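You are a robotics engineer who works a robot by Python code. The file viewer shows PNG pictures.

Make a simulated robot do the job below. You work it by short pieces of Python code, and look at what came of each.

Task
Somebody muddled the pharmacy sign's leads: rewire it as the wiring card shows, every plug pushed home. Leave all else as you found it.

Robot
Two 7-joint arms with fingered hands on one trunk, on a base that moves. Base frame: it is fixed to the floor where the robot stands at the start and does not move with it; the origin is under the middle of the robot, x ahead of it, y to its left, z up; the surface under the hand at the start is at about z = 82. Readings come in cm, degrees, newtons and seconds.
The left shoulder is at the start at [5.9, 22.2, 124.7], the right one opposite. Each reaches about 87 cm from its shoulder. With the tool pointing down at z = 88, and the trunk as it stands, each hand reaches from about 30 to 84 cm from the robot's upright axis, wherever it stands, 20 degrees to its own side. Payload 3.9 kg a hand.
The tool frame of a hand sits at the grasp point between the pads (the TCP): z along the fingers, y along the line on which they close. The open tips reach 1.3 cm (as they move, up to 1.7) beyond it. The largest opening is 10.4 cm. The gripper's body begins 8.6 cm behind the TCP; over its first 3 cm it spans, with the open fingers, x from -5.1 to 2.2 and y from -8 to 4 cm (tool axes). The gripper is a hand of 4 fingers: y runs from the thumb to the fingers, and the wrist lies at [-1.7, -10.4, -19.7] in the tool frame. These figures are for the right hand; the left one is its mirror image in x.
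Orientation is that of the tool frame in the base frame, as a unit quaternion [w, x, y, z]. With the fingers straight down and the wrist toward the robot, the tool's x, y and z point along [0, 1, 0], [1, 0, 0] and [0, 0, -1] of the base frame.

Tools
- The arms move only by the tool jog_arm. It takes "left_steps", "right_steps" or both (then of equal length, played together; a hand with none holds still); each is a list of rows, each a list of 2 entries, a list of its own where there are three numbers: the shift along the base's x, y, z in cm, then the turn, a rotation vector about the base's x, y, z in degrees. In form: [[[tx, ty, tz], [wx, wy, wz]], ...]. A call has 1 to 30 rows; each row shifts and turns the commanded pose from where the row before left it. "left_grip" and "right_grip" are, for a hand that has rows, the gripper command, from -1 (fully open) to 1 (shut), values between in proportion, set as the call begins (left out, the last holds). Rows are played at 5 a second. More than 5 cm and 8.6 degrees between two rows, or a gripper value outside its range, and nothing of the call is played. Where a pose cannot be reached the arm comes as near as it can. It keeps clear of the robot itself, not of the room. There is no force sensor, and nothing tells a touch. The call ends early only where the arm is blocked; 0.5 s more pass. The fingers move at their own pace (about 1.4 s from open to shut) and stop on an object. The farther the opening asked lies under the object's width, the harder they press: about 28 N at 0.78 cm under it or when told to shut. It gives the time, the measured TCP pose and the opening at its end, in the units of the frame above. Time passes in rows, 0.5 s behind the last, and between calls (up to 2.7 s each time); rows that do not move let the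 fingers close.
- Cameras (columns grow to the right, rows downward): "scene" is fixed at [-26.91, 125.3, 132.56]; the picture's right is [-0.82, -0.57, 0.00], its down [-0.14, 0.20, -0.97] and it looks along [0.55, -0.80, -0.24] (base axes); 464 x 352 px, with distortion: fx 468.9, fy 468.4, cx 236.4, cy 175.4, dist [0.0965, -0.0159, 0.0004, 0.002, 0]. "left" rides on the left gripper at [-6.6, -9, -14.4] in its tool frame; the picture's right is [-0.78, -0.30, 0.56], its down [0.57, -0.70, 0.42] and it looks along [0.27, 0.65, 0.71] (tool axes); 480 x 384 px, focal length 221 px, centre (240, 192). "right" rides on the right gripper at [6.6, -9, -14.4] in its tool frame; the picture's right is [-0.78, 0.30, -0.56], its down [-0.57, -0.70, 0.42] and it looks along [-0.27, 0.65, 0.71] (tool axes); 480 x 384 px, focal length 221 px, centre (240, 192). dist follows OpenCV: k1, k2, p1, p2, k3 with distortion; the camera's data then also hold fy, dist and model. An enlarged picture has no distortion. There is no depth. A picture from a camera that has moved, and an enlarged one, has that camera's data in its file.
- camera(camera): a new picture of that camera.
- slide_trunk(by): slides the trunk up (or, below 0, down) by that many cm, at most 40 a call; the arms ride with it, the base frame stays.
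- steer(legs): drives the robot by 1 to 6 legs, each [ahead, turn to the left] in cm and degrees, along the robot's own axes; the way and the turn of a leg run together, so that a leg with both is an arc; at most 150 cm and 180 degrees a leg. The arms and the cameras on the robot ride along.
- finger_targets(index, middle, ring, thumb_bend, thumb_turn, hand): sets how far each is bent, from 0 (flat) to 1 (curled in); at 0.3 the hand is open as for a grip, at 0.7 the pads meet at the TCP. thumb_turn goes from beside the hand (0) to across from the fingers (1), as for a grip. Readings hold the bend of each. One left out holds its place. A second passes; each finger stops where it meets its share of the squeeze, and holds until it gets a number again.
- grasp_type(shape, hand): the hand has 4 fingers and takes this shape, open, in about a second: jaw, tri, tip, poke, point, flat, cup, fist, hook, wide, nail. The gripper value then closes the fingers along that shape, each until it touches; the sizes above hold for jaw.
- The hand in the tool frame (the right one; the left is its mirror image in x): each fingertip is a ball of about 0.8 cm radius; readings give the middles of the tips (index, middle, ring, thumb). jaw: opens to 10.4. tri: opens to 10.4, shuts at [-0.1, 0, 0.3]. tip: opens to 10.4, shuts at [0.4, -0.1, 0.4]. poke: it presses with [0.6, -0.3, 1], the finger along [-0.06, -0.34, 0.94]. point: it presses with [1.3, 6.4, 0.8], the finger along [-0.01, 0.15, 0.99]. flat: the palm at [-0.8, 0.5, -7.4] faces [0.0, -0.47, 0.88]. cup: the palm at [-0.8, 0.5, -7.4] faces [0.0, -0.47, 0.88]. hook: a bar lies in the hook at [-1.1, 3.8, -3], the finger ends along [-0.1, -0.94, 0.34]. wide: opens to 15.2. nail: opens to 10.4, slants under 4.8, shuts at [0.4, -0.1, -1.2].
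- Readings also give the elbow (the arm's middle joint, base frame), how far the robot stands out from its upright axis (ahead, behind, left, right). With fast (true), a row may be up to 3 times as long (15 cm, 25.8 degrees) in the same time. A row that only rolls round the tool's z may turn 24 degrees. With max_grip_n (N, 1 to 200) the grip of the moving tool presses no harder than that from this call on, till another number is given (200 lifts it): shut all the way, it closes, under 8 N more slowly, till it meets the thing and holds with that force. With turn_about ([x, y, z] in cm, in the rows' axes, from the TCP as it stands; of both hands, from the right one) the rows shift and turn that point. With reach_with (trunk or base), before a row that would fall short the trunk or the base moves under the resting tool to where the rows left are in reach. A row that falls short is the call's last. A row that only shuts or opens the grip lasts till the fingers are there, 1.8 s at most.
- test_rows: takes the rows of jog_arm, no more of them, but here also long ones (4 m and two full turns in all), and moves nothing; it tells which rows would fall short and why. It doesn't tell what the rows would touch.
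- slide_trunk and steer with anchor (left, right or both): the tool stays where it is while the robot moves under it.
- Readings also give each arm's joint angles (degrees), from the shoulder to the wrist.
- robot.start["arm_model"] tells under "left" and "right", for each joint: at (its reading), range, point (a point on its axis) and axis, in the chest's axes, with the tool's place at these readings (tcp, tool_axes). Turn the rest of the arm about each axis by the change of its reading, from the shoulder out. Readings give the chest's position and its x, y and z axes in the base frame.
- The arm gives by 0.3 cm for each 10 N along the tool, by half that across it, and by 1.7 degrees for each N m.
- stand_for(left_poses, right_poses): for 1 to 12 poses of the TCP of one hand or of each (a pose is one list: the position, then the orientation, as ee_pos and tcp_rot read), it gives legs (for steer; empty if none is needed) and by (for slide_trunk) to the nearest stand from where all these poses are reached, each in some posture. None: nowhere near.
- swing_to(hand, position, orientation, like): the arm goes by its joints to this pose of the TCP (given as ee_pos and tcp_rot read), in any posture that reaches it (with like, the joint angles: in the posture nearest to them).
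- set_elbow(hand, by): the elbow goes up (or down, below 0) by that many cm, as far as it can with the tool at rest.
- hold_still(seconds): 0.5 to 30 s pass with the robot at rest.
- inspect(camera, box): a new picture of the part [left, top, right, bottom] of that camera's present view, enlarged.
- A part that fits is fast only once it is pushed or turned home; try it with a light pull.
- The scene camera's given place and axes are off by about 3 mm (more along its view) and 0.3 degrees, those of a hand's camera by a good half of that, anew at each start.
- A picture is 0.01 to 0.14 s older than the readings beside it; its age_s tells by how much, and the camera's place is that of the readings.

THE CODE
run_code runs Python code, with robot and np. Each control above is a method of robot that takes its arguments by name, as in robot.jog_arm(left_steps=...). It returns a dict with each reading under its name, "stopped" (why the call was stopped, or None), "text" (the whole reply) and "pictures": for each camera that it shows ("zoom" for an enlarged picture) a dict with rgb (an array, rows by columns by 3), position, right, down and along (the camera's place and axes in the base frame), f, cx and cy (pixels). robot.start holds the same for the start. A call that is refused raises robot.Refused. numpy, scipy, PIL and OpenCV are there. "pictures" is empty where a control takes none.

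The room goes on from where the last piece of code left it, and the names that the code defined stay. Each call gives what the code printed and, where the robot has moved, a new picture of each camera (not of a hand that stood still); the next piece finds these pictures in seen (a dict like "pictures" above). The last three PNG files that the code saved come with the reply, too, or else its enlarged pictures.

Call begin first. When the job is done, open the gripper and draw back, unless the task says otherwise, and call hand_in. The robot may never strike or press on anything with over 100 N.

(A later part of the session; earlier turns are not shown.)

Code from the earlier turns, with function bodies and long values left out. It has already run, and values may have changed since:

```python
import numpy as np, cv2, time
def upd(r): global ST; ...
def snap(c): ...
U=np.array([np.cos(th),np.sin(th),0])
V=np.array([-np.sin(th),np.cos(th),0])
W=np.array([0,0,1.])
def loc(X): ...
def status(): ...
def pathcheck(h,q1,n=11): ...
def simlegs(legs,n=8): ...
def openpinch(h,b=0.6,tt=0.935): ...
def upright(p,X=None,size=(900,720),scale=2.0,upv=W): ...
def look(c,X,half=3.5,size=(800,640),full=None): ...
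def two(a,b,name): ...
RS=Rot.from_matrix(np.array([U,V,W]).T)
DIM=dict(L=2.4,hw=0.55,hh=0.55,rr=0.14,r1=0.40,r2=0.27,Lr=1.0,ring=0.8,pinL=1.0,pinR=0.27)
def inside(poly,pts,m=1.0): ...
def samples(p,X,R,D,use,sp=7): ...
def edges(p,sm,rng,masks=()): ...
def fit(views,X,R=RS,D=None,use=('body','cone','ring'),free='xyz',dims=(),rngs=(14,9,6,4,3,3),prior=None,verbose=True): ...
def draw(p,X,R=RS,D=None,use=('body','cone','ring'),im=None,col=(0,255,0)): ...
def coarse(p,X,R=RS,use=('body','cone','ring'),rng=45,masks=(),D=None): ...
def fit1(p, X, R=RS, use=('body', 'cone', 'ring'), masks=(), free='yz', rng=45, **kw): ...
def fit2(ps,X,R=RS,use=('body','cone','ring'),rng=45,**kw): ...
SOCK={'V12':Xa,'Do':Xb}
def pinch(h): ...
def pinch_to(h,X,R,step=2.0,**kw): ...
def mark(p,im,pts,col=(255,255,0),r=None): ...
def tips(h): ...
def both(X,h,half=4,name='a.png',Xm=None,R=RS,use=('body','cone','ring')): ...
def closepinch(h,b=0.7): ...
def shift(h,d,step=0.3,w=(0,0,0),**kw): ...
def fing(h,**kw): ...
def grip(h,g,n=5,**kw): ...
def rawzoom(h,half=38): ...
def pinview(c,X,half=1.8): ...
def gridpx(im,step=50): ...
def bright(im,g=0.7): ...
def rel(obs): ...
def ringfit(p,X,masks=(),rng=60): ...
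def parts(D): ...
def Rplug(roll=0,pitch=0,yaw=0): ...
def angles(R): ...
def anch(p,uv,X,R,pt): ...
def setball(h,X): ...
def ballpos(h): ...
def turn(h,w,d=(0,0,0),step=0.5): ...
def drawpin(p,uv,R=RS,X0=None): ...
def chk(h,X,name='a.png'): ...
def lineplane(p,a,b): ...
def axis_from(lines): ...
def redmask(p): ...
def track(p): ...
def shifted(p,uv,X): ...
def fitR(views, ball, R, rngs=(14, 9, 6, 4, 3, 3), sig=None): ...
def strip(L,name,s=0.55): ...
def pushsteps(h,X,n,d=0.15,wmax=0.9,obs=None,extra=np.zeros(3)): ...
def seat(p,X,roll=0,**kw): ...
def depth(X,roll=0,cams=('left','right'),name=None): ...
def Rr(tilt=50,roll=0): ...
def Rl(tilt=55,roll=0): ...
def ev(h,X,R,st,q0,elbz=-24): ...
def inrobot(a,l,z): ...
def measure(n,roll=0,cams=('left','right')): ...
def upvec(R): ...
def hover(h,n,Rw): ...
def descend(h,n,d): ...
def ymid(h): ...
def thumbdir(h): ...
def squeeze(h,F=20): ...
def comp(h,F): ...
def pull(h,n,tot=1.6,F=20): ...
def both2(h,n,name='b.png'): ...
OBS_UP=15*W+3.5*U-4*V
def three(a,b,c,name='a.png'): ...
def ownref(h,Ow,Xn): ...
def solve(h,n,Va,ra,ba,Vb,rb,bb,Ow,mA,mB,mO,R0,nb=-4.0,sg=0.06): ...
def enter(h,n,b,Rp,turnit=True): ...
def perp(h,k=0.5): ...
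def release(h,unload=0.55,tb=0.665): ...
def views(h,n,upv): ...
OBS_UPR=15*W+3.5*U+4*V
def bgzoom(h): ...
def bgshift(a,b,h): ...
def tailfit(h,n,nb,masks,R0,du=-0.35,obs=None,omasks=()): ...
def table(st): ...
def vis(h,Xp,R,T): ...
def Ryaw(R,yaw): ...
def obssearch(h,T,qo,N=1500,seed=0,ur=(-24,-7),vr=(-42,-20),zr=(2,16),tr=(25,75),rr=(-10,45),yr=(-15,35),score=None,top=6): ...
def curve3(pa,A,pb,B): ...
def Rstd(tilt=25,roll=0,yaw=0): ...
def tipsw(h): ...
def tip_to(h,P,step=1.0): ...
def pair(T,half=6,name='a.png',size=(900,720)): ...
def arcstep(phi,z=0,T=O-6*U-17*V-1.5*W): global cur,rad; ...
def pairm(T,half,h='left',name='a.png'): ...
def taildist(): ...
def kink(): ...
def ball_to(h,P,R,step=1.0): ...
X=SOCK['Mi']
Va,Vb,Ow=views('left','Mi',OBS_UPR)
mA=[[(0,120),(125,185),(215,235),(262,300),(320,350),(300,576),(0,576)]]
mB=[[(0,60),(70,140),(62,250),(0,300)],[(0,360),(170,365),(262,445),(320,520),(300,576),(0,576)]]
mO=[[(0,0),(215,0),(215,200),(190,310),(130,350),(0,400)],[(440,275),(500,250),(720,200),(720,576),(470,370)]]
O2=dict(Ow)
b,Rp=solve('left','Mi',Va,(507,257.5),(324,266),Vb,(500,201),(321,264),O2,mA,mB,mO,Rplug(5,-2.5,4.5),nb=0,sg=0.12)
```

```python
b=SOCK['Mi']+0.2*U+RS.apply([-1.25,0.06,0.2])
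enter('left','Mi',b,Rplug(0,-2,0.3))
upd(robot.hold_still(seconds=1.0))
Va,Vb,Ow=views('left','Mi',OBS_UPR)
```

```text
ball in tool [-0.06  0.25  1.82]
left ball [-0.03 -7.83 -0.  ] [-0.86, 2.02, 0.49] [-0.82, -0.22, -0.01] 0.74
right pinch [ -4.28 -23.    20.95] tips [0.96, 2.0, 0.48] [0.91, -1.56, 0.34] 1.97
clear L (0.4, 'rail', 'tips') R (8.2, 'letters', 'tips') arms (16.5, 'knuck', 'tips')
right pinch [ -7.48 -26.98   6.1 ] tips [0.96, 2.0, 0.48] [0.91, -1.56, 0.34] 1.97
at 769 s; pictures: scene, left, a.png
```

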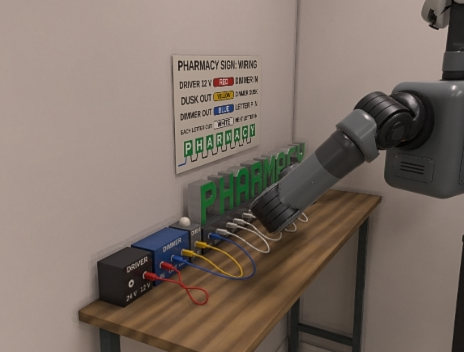

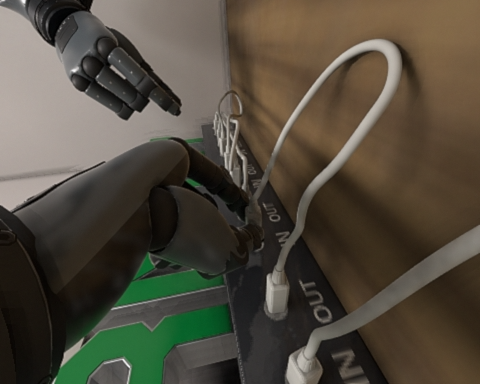

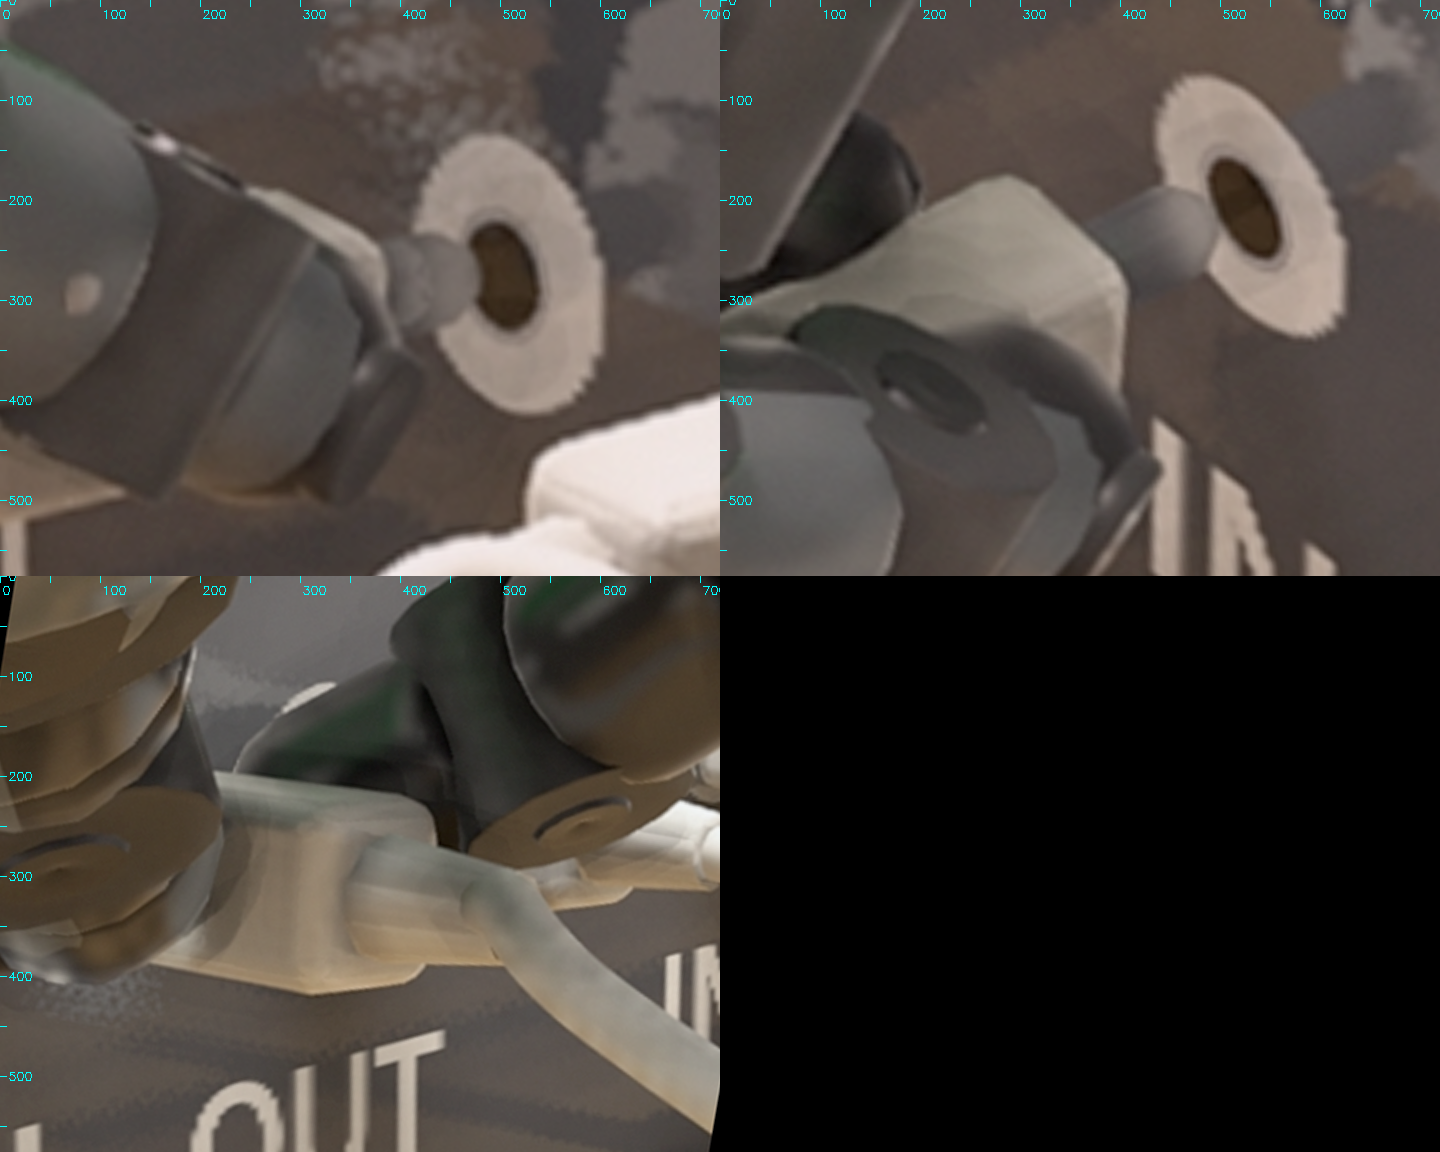

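```python
X=SOCK['Mi']
e=rel([(Va,(509.5,274.5),(430,282),X+0.2*U),(Vb,(532,206),(452,232),X+0.2*U)]); print(e)
shift('left',0.2*U-e[1]*V-e[2]*W,0.1)
shift('left',(-e[0]-0.2+0.03)*U,0.1); L=[pinview('right',X-0.6*U)]
L+=pushsteps('left',X,3,extra=0.15*perp('left',0.2))
strip(L,'a.png')
```

```text
res [0.001, 0.001]
[-0.53  0.07  0.05]
left pinch [-1.14 -6.7  -0.12] tips [-0.86, 2.02, 0.49] [-0.82, -0.22, -0.01] 0.74
left pinch [-0.92 -6.66 -0.04] tips [-0.86, 2.02, 0.49] [-0.8, -0.18, -0.11] 0.73
0 [-0.83 -6.86 -0.02] 0.73 0.6 0.73 [-0.86, 2.02, 0.49] [-0.76, -0.1, -0.05]
1 [-0.76 -6.64  0.06] 0.73 0.6 0.73 [-1.0, 2.11, 0.41] [-0.76, -0.1, -0.05]
2 [-0.74 -6.64  0.03] 0.73 0.6 0.73 [-1.0, 2.11, 0.41] [-0.94, -0.14, -0.13]
at 773 s; pictures: scene, left, a.png
```

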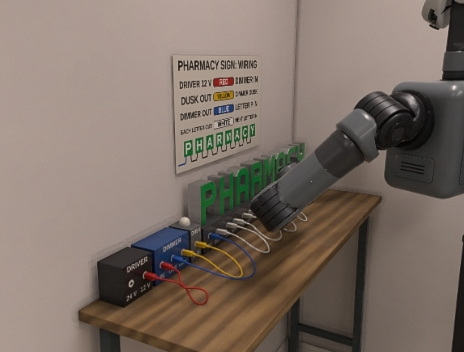

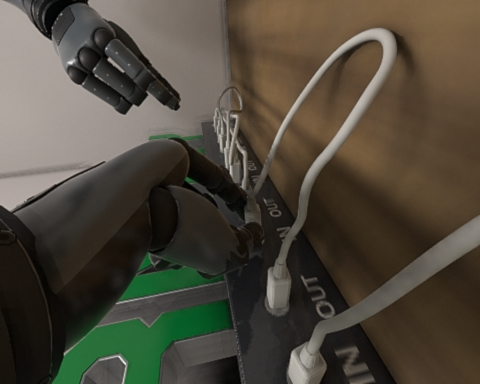

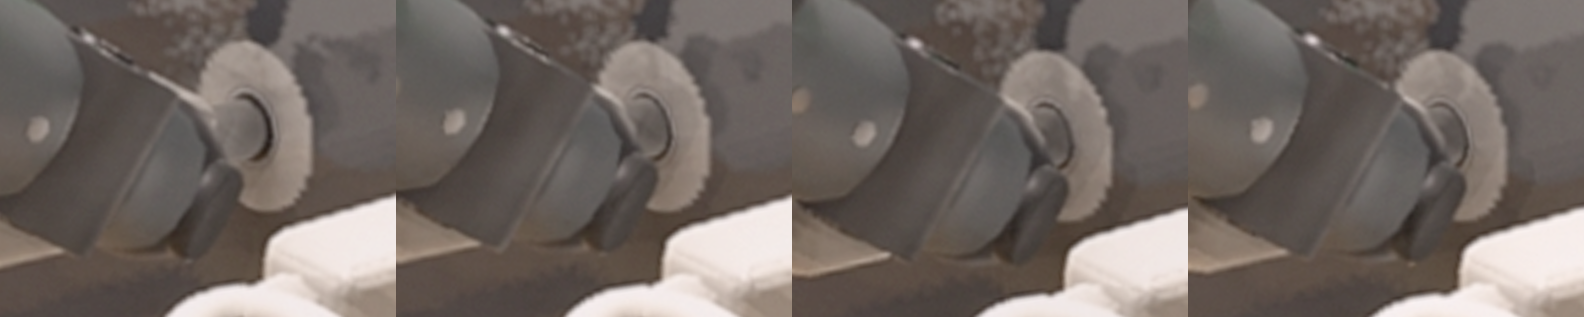

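```python
shift('right',OBS_UPR,2)
L=[pinview('right',X-0.6*U)]+pushsteps('left',X,3)
strip(L,'a.png',0.6)
```

```text
right pinch [ -4.12 -23.16  21.15] tips [0.96, 2.0, 0.48] [0.91, -1.56, 0.34] 1.97
0 [-0.52 -6.87  0.12] 0.73 0.59 0.73 [-1.0, 2.11, 0.41] [-0.97, -0.06, -0.05]
1 [-0.5  -6.79 -0.02] 0.73 0.59 0.73 [-1.0, 2.11, 0.41] [-0.97, -0.06, -0.05]
2 [-0.46 -6.77 -0.02] 0.73 0.59 0.73 [-0.9, 2.12, 0.49] [-0.89, -0.03, -0.17]
at 777 s; pictures: scene, right, a.png
```

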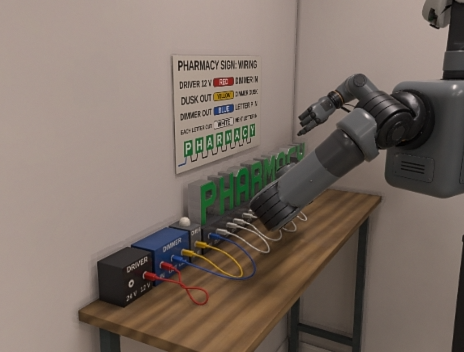

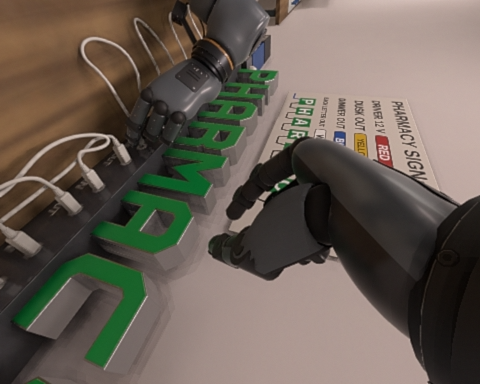

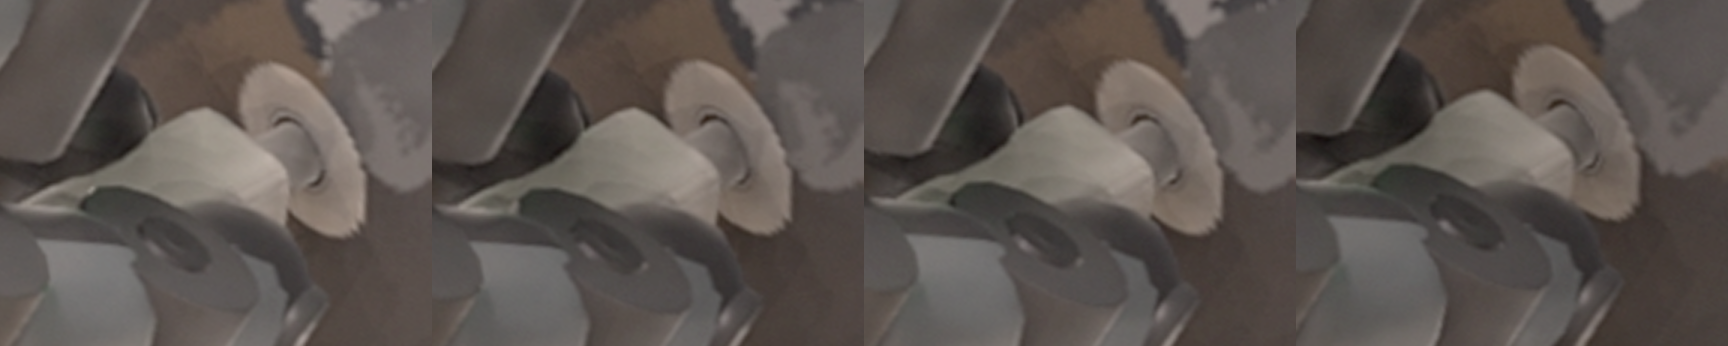

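```python
p=look('left',X-2.4*U,2.8,size=(900,720)); q=look('right',X-1*U,3.5,size=(900,720))
O2=dict(p); O2['position']=p['position']-0.12*V-0.06*W-0.03*U-0.17*np.array(p['right'])-0.07*np.array(p['down'])
two(gridpx(draw(O2,X-0.45*U,RS,use=('body','cone'),im=bright(p['rgb']))),gridpx(draw(q,X-0.45*U,RS,use=('body','cone','ring'),im=bright(q['rgb']))),'a.png')
print([loc(t) for t in tipsw('left')])
```

```text
[array([-1.04, -9.43,  0.11]), array([-3.31, -5.12,  4.38]), array([-2.88, -4.93,  6.4 ]), array([-1.06, -7.18,  0.27])]
at 777 s; pictures: a.png
```

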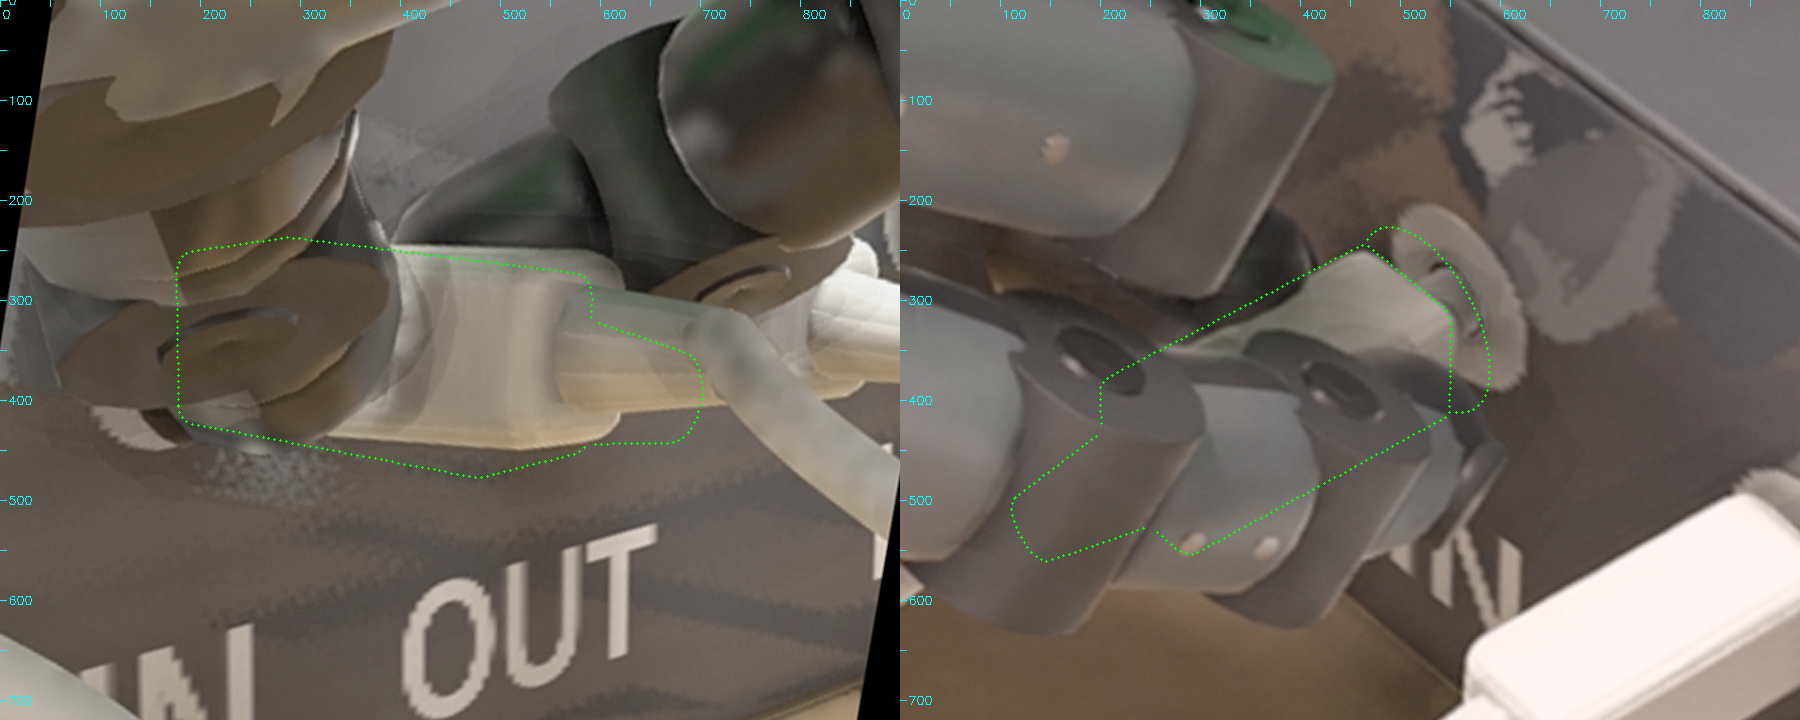

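```python
def tailview():
    p=look('left',X-2.4*U,2.8,size=(720,576))
    O2=dict(p); O2['position']=p['position']-0.12*V-0.06*W-0.03*U-0.17*np.array(p['right'])-0.07*np.array(p['down'])
    return draw(O2,X-0.3*U,RS,use=('body','cone'),im=p['rgb'].copy())
L=pushsteps('left',X,2,d=0.0,extra=0.11*V-0.06*W); T_=[tailview()]
L+=pushsteps('left',X,2,d=0.12,extra=0.03*V-0.02*W); T_.append(tailview())
strip(L+T_,'a.png',0.6)
```

```text
0 [-0.44 -6.78 -0.02] 0.73 0.59 0.73 [-0.9, 2.12, 0.49] [-0.89, 0.08, -0.18]
1 [-0.43 -6.76 -0.04] 0.73 0.58 0.73 [-0.9, 2.12, 0.49] [-0.89, 0.08, -0.18]
0 [-0.25 -6.69 -0.04] 0.73 0.58 0.73 [-0.88, 2.31, 0.49] [-0.89, 0.08, -0.18]
1 [-0.22 -6.66 -0.05] 0.73 0.58 0.73 [-0.88, 2.31, 0.49] [-0.89, 0.08, -0.18]
at 779 s; pictures: scene, a.png
```

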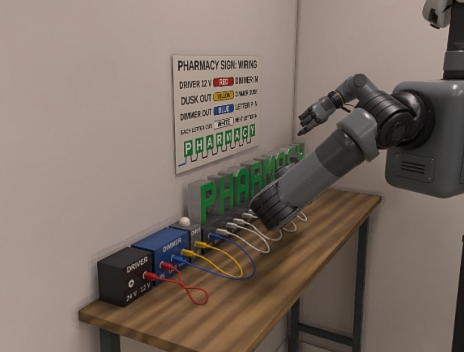

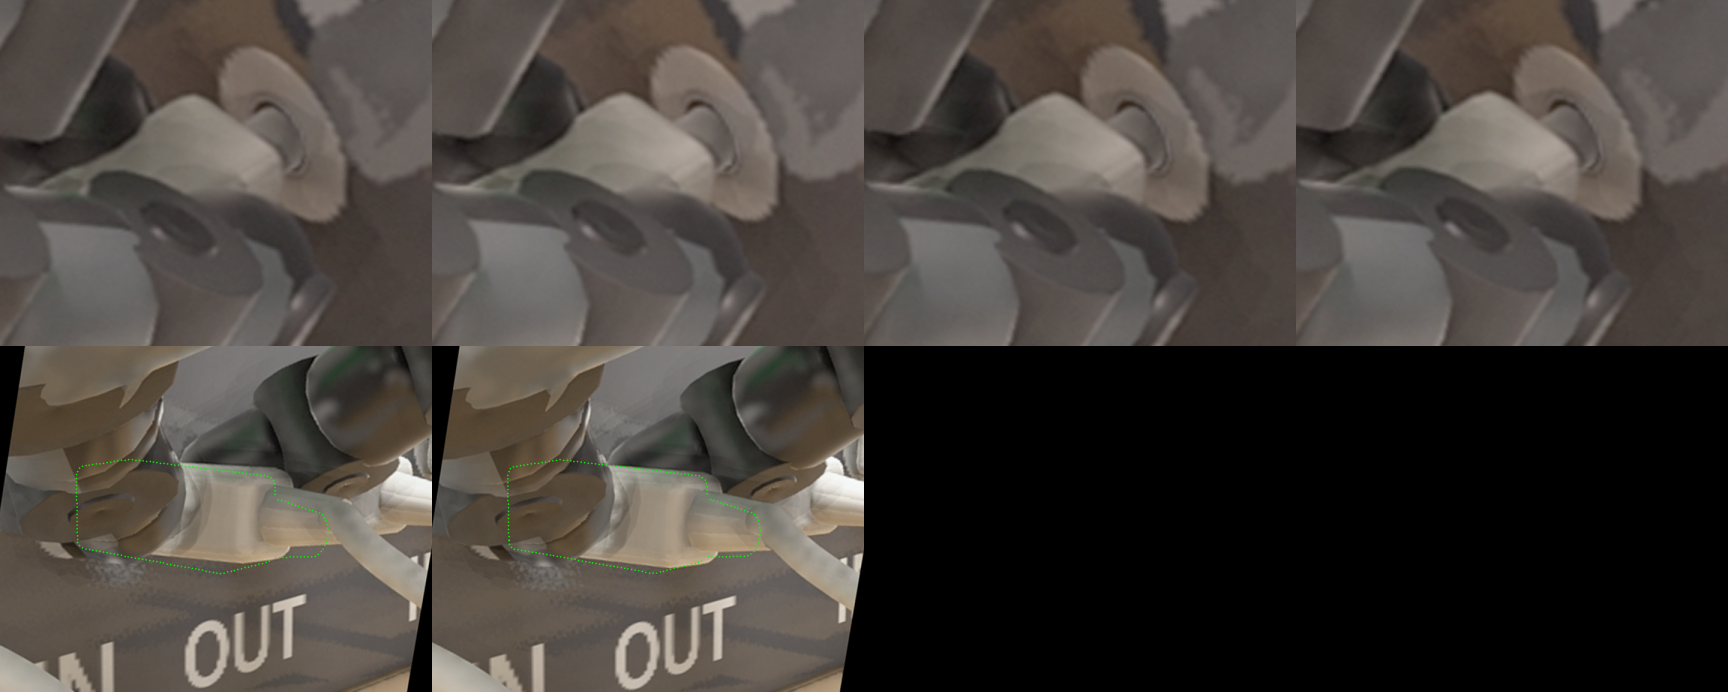

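```python
L=pushsteps('left',X,2,d=0.0,extra=0.14*V-0.03*W); T_=[tailview()]
L+=pushsteps('left',X,1,d=0.1,extra=0.08*V); T_.append(tailview())
strip(L+T_,'a.png',0.6)
```

```text
0 [-0.31 -6.63 -0.06] 0.73 0.58 0.73 [-0.88, 2.31, 0.49] [-0.92, 0.09, -0.17]
1 [-0.34 -6.49 -0.08] 0.74 0.58 0.73 [-0.88, 2.31, 0.49] [-0.92, 0.09, -0.17]
0 [-0.31 -6.44 -0.03] 0.74 0.58 0.73 [-0.88, 2.31, 0.49] [-0.92, 0.09, -0.17]
at 782 s; pictures: scene, a.png
```

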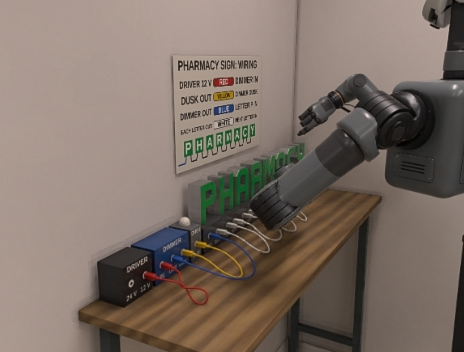

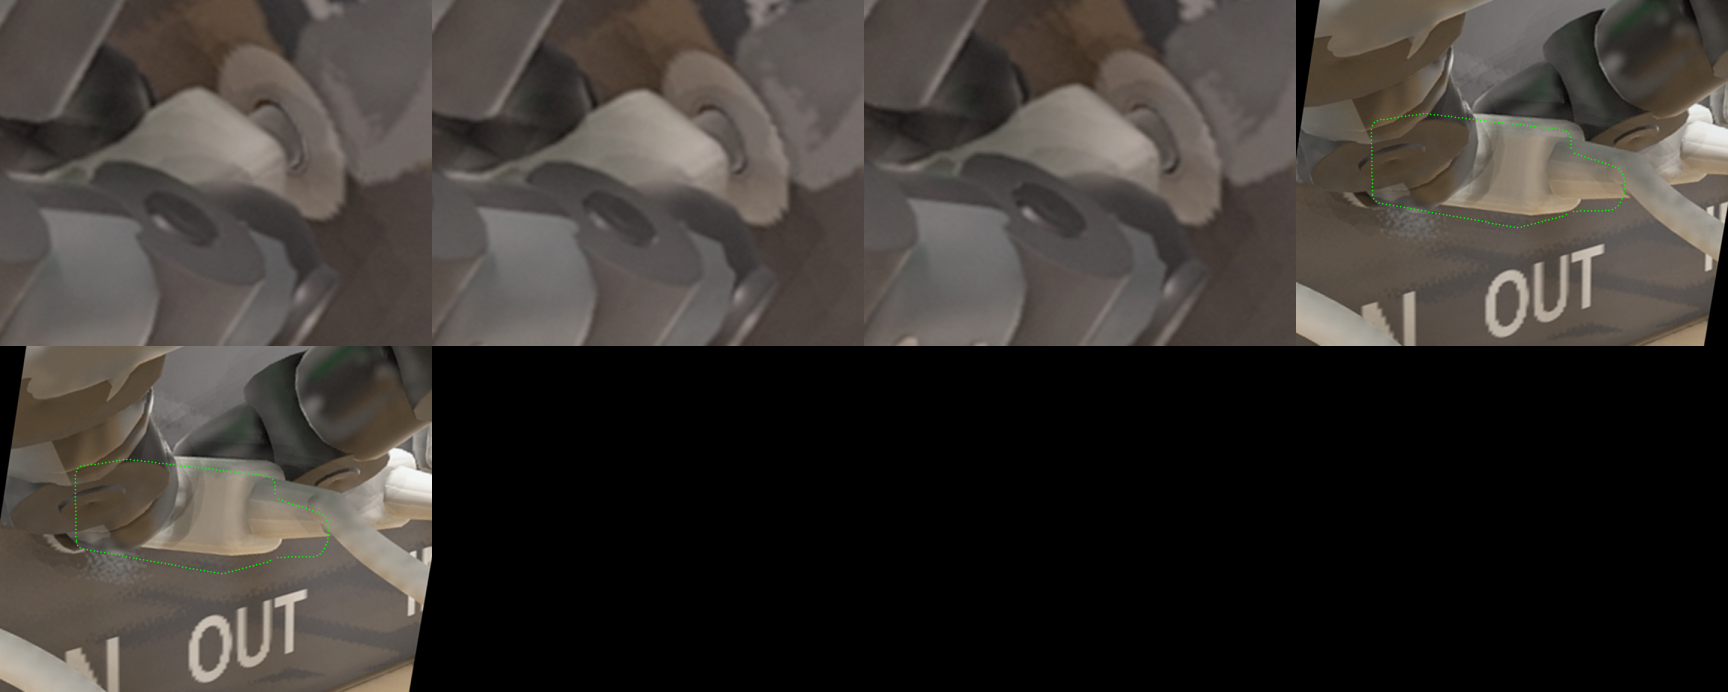

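```python
L=pushsteps('left',X,2,d=0.03,extra=-0.13*W+0.02*V); T_=[tailview()]
L+=pushsteps('left',X,2,d=0.12,extra=-0.05*W+0.02*V); T_.append(tailview())
strip(L+T_,'a.png',0.6)
```

```text
0 [-0.26 -6.42 -0.25] 0.74 0.57 0.73 [-0.91, 2.37, 0.43] [-0.92, 0.09, -0.17]
1 [-0.14 -6.34 -0.23] 0.74 0.57 0.73 [-0.91, 2.37, 0.43] [-0.86, 0.31, -0.18]
0 [-0.1  -6.35 -0.24] 0.73 0.57 0.74 [-0.91, 2.37, 0.43] [-0.88, 0.21, -0.3]
1 [ 0.01 -6.32 -0.26] 0.73 0.57 0.74 [-0.91, 2.37, 0.43] [-0.88, 0.21, -0.3]
at 784 s; pictures: scene, a.png
```

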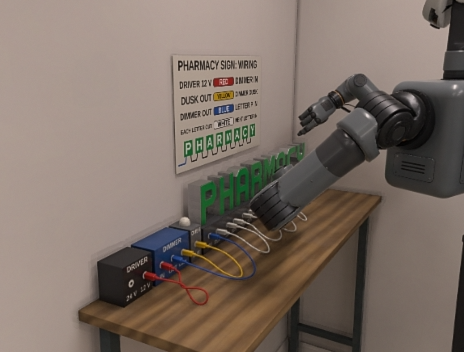

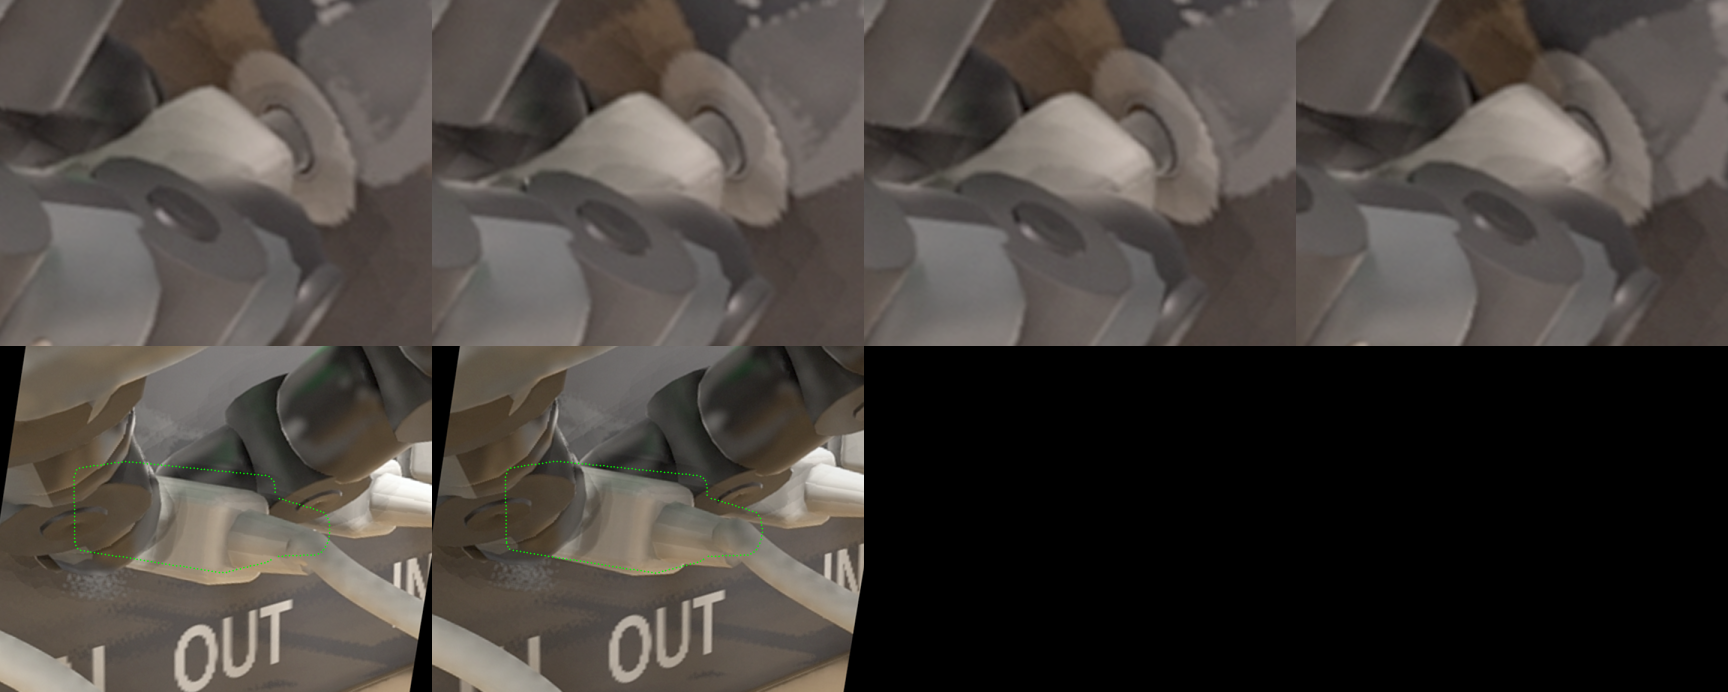

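```python
import inspect as _i
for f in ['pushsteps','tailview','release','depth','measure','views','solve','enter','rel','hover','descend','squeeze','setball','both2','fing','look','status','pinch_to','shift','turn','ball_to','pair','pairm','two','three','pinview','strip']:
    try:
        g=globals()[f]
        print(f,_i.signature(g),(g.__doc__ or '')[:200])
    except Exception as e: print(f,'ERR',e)
print(status())
```

```text
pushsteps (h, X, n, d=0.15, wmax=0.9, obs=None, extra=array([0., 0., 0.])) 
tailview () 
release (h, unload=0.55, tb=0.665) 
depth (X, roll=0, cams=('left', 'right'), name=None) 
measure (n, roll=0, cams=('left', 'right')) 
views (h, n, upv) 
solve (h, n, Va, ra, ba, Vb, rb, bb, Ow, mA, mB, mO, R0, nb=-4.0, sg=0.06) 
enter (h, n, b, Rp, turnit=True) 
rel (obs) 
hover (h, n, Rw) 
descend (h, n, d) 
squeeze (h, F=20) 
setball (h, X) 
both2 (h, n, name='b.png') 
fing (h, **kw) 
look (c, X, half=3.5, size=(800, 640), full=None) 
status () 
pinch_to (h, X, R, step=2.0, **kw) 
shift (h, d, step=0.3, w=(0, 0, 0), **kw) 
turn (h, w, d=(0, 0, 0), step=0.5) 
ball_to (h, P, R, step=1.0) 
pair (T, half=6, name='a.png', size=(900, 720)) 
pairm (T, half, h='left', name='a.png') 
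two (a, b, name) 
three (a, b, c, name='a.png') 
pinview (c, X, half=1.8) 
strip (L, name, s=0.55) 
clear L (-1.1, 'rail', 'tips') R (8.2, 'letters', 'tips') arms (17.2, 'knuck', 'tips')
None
at 784 s; pictures: none, as the robot has not moved
```

```python
import dis
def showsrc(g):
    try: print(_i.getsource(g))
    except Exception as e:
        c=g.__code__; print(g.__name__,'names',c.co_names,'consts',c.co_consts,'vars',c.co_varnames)
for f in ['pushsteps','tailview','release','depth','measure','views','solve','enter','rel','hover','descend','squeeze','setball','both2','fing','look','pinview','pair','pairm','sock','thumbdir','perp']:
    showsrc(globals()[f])
print(loc(X),loc(pinch('left')), loc(pinch('right')))
tailview()
```

```text
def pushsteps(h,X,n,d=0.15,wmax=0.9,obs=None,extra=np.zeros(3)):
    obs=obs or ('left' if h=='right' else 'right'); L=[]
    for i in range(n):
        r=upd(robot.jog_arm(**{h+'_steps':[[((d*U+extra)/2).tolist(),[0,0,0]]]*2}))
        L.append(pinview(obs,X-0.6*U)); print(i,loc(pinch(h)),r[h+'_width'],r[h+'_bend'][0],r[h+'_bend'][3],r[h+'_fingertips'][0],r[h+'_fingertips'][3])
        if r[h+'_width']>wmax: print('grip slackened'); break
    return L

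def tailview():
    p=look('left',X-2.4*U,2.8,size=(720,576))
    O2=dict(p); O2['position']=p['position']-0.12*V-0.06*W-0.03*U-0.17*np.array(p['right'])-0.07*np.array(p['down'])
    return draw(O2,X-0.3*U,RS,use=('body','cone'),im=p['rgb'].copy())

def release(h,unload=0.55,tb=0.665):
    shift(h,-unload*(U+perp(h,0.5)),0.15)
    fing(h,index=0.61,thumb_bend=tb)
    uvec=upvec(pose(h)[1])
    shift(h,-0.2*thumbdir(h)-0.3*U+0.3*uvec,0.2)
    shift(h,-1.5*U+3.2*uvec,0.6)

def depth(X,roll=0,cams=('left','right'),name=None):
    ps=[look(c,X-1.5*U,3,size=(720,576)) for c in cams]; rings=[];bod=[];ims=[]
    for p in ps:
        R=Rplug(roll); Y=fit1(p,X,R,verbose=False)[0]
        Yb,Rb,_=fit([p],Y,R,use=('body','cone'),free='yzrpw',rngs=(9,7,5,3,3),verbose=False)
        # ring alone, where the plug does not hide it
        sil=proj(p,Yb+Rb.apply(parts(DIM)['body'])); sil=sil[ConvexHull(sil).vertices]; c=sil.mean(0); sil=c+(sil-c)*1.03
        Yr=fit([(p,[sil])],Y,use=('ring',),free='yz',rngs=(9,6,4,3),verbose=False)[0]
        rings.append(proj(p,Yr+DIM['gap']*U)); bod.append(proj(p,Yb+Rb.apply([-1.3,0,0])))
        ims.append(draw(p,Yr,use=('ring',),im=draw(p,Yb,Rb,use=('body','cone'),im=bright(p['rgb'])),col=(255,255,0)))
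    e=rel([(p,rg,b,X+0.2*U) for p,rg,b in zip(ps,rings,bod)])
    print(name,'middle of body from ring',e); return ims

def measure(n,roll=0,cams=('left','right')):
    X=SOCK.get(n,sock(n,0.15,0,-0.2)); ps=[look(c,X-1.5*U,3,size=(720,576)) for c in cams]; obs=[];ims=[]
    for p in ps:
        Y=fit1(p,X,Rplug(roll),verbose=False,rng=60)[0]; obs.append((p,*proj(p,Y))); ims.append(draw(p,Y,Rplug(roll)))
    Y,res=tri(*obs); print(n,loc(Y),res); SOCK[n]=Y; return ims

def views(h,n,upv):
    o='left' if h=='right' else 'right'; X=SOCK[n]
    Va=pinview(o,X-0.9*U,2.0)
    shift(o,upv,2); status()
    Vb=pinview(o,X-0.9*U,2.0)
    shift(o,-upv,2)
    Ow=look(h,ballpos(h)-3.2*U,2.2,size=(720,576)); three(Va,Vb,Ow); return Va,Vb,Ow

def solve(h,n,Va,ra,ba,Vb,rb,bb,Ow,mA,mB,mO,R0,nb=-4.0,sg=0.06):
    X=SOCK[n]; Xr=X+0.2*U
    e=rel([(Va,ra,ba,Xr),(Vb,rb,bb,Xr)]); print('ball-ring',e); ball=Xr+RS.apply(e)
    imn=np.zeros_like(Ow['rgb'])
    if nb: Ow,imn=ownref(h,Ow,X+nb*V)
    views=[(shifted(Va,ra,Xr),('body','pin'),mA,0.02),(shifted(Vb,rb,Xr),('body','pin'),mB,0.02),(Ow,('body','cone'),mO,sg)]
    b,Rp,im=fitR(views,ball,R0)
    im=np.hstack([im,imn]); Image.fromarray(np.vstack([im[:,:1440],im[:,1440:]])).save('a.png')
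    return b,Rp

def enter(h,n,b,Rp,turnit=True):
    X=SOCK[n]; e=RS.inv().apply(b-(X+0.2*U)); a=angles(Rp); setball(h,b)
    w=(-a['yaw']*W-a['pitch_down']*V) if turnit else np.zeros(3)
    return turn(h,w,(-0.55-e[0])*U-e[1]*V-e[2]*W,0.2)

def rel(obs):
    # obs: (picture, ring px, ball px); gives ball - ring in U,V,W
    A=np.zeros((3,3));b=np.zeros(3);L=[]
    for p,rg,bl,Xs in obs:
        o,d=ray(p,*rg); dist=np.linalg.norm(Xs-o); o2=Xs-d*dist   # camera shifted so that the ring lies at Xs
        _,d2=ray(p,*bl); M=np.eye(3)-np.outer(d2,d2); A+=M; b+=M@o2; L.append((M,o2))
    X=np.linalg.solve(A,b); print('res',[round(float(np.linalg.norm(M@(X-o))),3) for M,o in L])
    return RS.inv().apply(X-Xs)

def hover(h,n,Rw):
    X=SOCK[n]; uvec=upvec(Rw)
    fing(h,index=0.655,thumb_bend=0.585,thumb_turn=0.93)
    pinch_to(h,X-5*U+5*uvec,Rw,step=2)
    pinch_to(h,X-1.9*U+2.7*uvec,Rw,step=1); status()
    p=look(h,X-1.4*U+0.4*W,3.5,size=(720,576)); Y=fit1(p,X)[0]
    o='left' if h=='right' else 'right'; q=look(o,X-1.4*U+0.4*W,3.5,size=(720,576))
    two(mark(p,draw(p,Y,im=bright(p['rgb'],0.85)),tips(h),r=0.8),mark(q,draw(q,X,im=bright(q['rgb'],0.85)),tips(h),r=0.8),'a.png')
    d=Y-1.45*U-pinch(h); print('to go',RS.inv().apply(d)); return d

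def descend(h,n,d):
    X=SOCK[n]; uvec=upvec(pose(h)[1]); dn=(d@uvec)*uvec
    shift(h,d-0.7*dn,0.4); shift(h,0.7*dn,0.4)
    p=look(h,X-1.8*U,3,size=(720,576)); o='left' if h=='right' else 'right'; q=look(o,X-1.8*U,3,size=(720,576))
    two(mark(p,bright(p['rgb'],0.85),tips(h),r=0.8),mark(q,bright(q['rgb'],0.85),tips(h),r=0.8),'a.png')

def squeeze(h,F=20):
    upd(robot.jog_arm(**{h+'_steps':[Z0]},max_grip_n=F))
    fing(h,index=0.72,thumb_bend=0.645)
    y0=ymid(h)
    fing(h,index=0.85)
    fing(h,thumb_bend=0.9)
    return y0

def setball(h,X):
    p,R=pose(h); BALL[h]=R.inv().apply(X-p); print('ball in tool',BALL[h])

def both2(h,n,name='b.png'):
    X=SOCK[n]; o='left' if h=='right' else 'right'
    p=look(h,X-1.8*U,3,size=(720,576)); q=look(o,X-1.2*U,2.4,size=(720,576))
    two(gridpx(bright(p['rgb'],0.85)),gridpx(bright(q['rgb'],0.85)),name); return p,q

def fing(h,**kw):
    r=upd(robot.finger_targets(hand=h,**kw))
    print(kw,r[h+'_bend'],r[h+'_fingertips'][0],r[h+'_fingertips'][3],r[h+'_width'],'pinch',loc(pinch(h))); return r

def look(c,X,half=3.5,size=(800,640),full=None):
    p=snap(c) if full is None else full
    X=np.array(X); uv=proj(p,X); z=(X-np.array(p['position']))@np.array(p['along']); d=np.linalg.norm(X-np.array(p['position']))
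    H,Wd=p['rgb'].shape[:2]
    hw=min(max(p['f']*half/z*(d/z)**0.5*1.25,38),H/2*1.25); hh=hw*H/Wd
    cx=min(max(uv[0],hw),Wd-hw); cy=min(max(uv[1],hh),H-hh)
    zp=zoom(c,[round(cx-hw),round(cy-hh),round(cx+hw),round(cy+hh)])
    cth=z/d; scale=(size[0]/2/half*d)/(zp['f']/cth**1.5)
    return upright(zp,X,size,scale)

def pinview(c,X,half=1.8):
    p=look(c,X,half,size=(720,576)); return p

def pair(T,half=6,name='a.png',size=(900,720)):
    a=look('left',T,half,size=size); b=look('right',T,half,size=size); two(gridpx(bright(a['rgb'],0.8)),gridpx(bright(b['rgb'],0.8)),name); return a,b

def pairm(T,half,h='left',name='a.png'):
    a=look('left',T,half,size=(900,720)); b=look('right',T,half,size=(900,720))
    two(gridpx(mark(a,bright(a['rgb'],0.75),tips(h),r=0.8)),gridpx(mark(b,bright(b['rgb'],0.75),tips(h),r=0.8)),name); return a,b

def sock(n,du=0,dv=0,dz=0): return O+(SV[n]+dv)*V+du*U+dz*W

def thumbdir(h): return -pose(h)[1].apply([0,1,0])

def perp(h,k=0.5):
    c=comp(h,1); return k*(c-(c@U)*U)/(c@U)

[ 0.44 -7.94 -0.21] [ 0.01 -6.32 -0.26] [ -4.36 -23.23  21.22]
at 784 s; pictures: 1737_zoom.png
```

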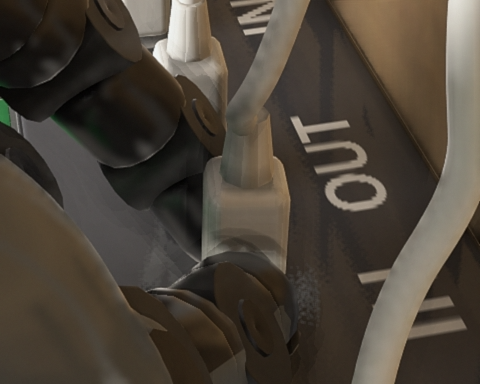

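```python
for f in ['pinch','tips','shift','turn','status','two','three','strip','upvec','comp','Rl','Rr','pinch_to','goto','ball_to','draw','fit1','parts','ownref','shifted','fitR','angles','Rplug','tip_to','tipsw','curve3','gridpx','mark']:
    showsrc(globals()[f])
print(DIM, OBS_UP, OBS_UPR)
q=pinview('right',X-0.9*U,2.4)
two(bright(q['rgb'],0.8),bright(tailview(),0.8),'a.png')
```

```text
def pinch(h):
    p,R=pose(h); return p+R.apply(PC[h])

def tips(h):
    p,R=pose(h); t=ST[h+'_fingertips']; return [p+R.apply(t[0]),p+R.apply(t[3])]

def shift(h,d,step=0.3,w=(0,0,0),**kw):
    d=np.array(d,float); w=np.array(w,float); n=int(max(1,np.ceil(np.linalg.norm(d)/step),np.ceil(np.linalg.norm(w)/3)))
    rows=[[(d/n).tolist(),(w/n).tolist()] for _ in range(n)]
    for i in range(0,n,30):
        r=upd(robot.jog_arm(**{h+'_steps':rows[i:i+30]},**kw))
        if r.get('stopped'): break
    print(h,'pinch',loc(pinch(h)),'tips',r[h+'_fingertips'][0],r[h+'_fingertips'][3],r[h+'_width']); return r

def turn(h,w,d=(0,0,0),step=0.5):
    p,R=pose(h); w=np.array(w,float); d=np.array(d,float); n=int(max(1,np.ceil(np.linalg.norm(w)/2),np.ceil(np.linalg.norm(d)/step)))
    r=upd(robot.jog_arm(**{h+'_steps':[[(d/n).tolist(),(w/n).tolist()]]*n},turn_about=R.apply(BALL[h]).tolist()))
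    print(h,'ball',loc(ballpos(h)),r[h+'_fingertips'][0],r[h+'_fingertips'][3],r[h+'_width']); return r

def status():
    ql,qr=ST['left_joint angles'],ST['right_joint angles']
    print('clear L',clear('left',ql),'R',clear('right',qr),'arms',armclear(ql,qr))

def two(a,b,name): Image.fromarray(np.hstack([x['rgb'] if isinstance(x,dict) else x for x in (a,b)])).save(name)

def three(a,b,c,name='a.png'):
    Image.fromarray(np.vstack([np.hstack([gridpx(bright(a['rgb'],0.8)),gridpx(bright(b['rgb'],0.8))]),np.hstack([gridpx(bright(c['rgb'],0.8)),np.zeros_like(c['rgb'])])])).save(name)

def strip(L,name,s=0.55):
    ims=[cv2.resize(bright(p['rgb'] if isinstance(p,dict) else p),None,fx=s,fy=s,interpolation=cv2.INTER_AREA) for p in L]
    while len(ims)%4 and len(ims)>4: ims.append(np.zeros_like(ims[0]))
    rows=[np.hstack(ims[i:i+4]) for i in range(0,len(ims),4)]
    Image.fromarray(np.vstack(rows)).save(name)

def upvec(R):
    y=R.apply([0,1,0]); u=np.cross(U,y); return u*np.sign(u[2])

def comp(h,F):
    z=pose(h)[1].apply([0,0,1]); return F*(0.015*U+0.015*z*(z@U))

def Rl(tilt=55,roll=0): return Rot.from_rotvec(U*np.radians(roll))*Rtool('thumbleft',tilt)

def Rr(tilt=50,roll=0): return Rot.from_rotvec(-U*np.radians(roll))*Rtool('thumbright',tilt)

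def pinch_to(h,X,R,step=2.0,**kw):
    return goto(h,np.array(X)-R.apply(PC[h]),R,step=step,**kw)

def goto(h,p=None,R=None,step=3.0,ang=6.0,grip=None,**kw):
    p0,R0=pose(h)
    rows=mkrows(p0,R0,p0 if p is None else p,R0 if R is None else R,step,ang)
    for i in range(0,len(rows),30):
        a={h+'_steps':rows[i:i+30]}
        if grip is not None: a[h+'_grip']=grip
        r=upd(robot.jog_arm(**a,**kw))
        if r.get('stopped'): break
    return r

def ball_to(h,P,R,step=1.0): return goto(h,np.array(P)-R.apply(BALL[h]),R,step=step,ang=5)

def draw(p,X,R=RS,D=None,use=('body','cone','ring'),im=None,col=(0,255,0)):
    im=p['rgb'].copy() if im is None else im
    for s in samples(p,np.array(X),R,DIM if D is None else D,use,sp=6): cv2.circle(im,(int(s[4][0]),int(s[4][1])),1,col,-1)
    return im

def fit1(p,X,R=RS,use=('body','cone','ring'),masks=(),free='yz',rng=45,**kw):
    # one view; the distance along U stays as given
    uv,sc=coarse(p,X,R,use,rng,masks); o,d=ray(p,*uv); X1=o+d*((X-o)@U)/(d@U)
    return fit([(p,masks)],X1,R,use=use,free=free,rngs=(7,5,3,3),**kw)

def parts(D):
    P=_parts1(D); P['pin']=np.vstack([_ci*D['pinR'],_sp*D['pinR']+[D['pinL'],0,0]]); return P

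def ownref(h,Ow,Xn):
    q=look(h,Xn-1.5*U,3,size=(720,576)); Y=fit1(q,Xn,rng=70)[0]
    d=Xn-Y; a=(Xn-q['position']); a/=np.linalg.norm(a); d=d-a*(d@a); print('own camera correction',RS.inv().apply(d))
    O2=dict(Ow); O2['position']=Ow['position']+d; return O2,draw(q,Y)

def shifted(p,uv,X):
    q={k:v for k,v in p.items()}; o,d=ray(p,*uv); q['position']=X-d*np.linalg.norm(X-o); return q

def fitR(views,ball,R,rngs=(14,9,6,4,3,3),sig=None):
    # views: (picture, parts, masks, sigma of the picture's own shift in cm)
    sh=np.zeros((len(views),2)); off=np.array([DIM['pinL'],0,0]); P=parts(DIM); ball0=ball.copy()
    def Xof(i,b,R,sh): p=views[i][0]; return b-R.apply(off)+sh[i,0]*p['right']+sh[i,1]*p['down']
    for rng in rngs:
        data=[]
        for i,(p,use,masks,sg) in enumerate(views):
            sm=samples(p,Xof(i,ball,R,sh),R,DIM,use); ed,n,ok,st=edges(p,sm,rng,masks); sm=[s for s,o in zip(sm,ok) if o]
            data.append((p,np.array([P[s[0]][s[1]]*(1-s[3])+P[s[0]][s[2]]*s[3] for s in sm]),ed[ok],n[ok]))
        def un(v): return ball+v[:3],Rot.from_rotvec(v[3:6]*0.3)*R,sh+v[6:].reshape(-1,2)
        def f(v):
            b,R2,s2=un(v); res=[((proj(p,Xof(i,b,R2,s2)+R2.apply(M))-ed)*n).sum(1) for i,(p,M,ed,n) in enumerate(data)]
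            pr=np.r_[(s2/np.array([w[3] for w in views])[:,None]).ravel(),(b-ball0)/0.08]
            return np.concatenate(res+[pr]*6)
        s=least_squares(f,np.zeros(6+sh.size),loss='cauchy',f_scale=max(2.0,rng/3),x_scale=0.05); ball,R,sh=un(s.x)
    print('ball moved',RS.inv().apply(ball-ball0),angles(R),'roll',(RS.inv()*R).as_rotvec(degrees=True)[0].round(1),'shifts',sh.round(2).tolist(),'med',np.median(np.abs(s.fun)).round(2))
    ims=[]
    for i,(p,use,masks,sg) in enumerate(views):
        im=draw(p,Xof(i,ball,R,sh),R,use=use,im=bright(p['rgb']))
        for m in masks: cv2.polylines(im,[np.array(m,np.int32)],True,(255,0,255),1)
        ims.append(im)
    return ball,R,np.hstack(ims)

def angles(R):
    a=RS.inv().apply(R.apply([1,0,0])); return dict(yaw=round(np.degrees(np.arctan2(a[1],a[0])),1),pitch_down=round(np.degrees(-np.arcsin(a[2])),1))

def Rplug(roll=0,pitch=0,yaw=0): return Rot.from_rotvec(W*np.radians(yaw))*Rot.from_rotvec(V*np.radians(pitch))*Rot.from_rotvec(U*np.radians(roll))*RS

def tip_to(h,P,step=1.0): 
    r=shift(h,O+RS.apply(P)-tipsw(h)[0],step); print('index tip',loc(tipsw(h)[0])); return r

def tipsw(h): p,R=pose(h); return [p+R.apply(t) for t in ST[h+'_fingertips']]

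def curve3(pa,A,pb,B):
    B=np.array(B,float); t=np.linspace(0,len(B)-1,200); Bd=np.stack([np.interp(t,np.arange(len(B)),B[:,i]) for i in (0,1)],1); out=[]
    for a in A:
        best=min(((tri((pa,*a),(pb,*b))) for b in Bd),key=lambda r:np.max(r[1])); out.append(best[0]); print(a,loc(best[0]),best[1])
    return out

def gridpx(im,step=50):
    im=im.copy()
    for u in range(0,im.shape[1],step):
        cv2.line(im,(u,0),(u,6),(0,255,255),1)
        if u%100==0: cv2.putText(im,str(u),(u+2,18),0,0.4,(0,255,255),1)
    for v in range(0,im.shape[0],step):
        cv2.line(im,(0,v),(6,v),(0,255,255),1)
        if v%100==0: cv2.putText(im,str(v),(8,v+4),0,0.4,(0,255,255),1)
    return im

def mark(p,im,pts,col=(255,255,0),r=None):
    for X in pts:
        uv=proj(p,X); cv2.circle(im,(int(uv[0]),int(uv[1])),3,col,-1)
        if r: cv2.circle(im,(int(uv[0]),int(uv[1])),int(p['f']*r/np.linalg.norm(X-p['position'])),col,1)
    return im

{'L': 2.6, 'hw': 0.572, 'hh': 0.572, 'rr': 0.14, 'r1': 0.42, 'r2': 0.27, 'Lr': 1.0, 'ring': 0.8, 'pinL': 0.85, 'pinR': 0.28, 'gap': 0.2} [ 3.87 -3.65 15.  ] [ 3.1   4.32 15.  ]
at 784 s; pictures: a.png
```

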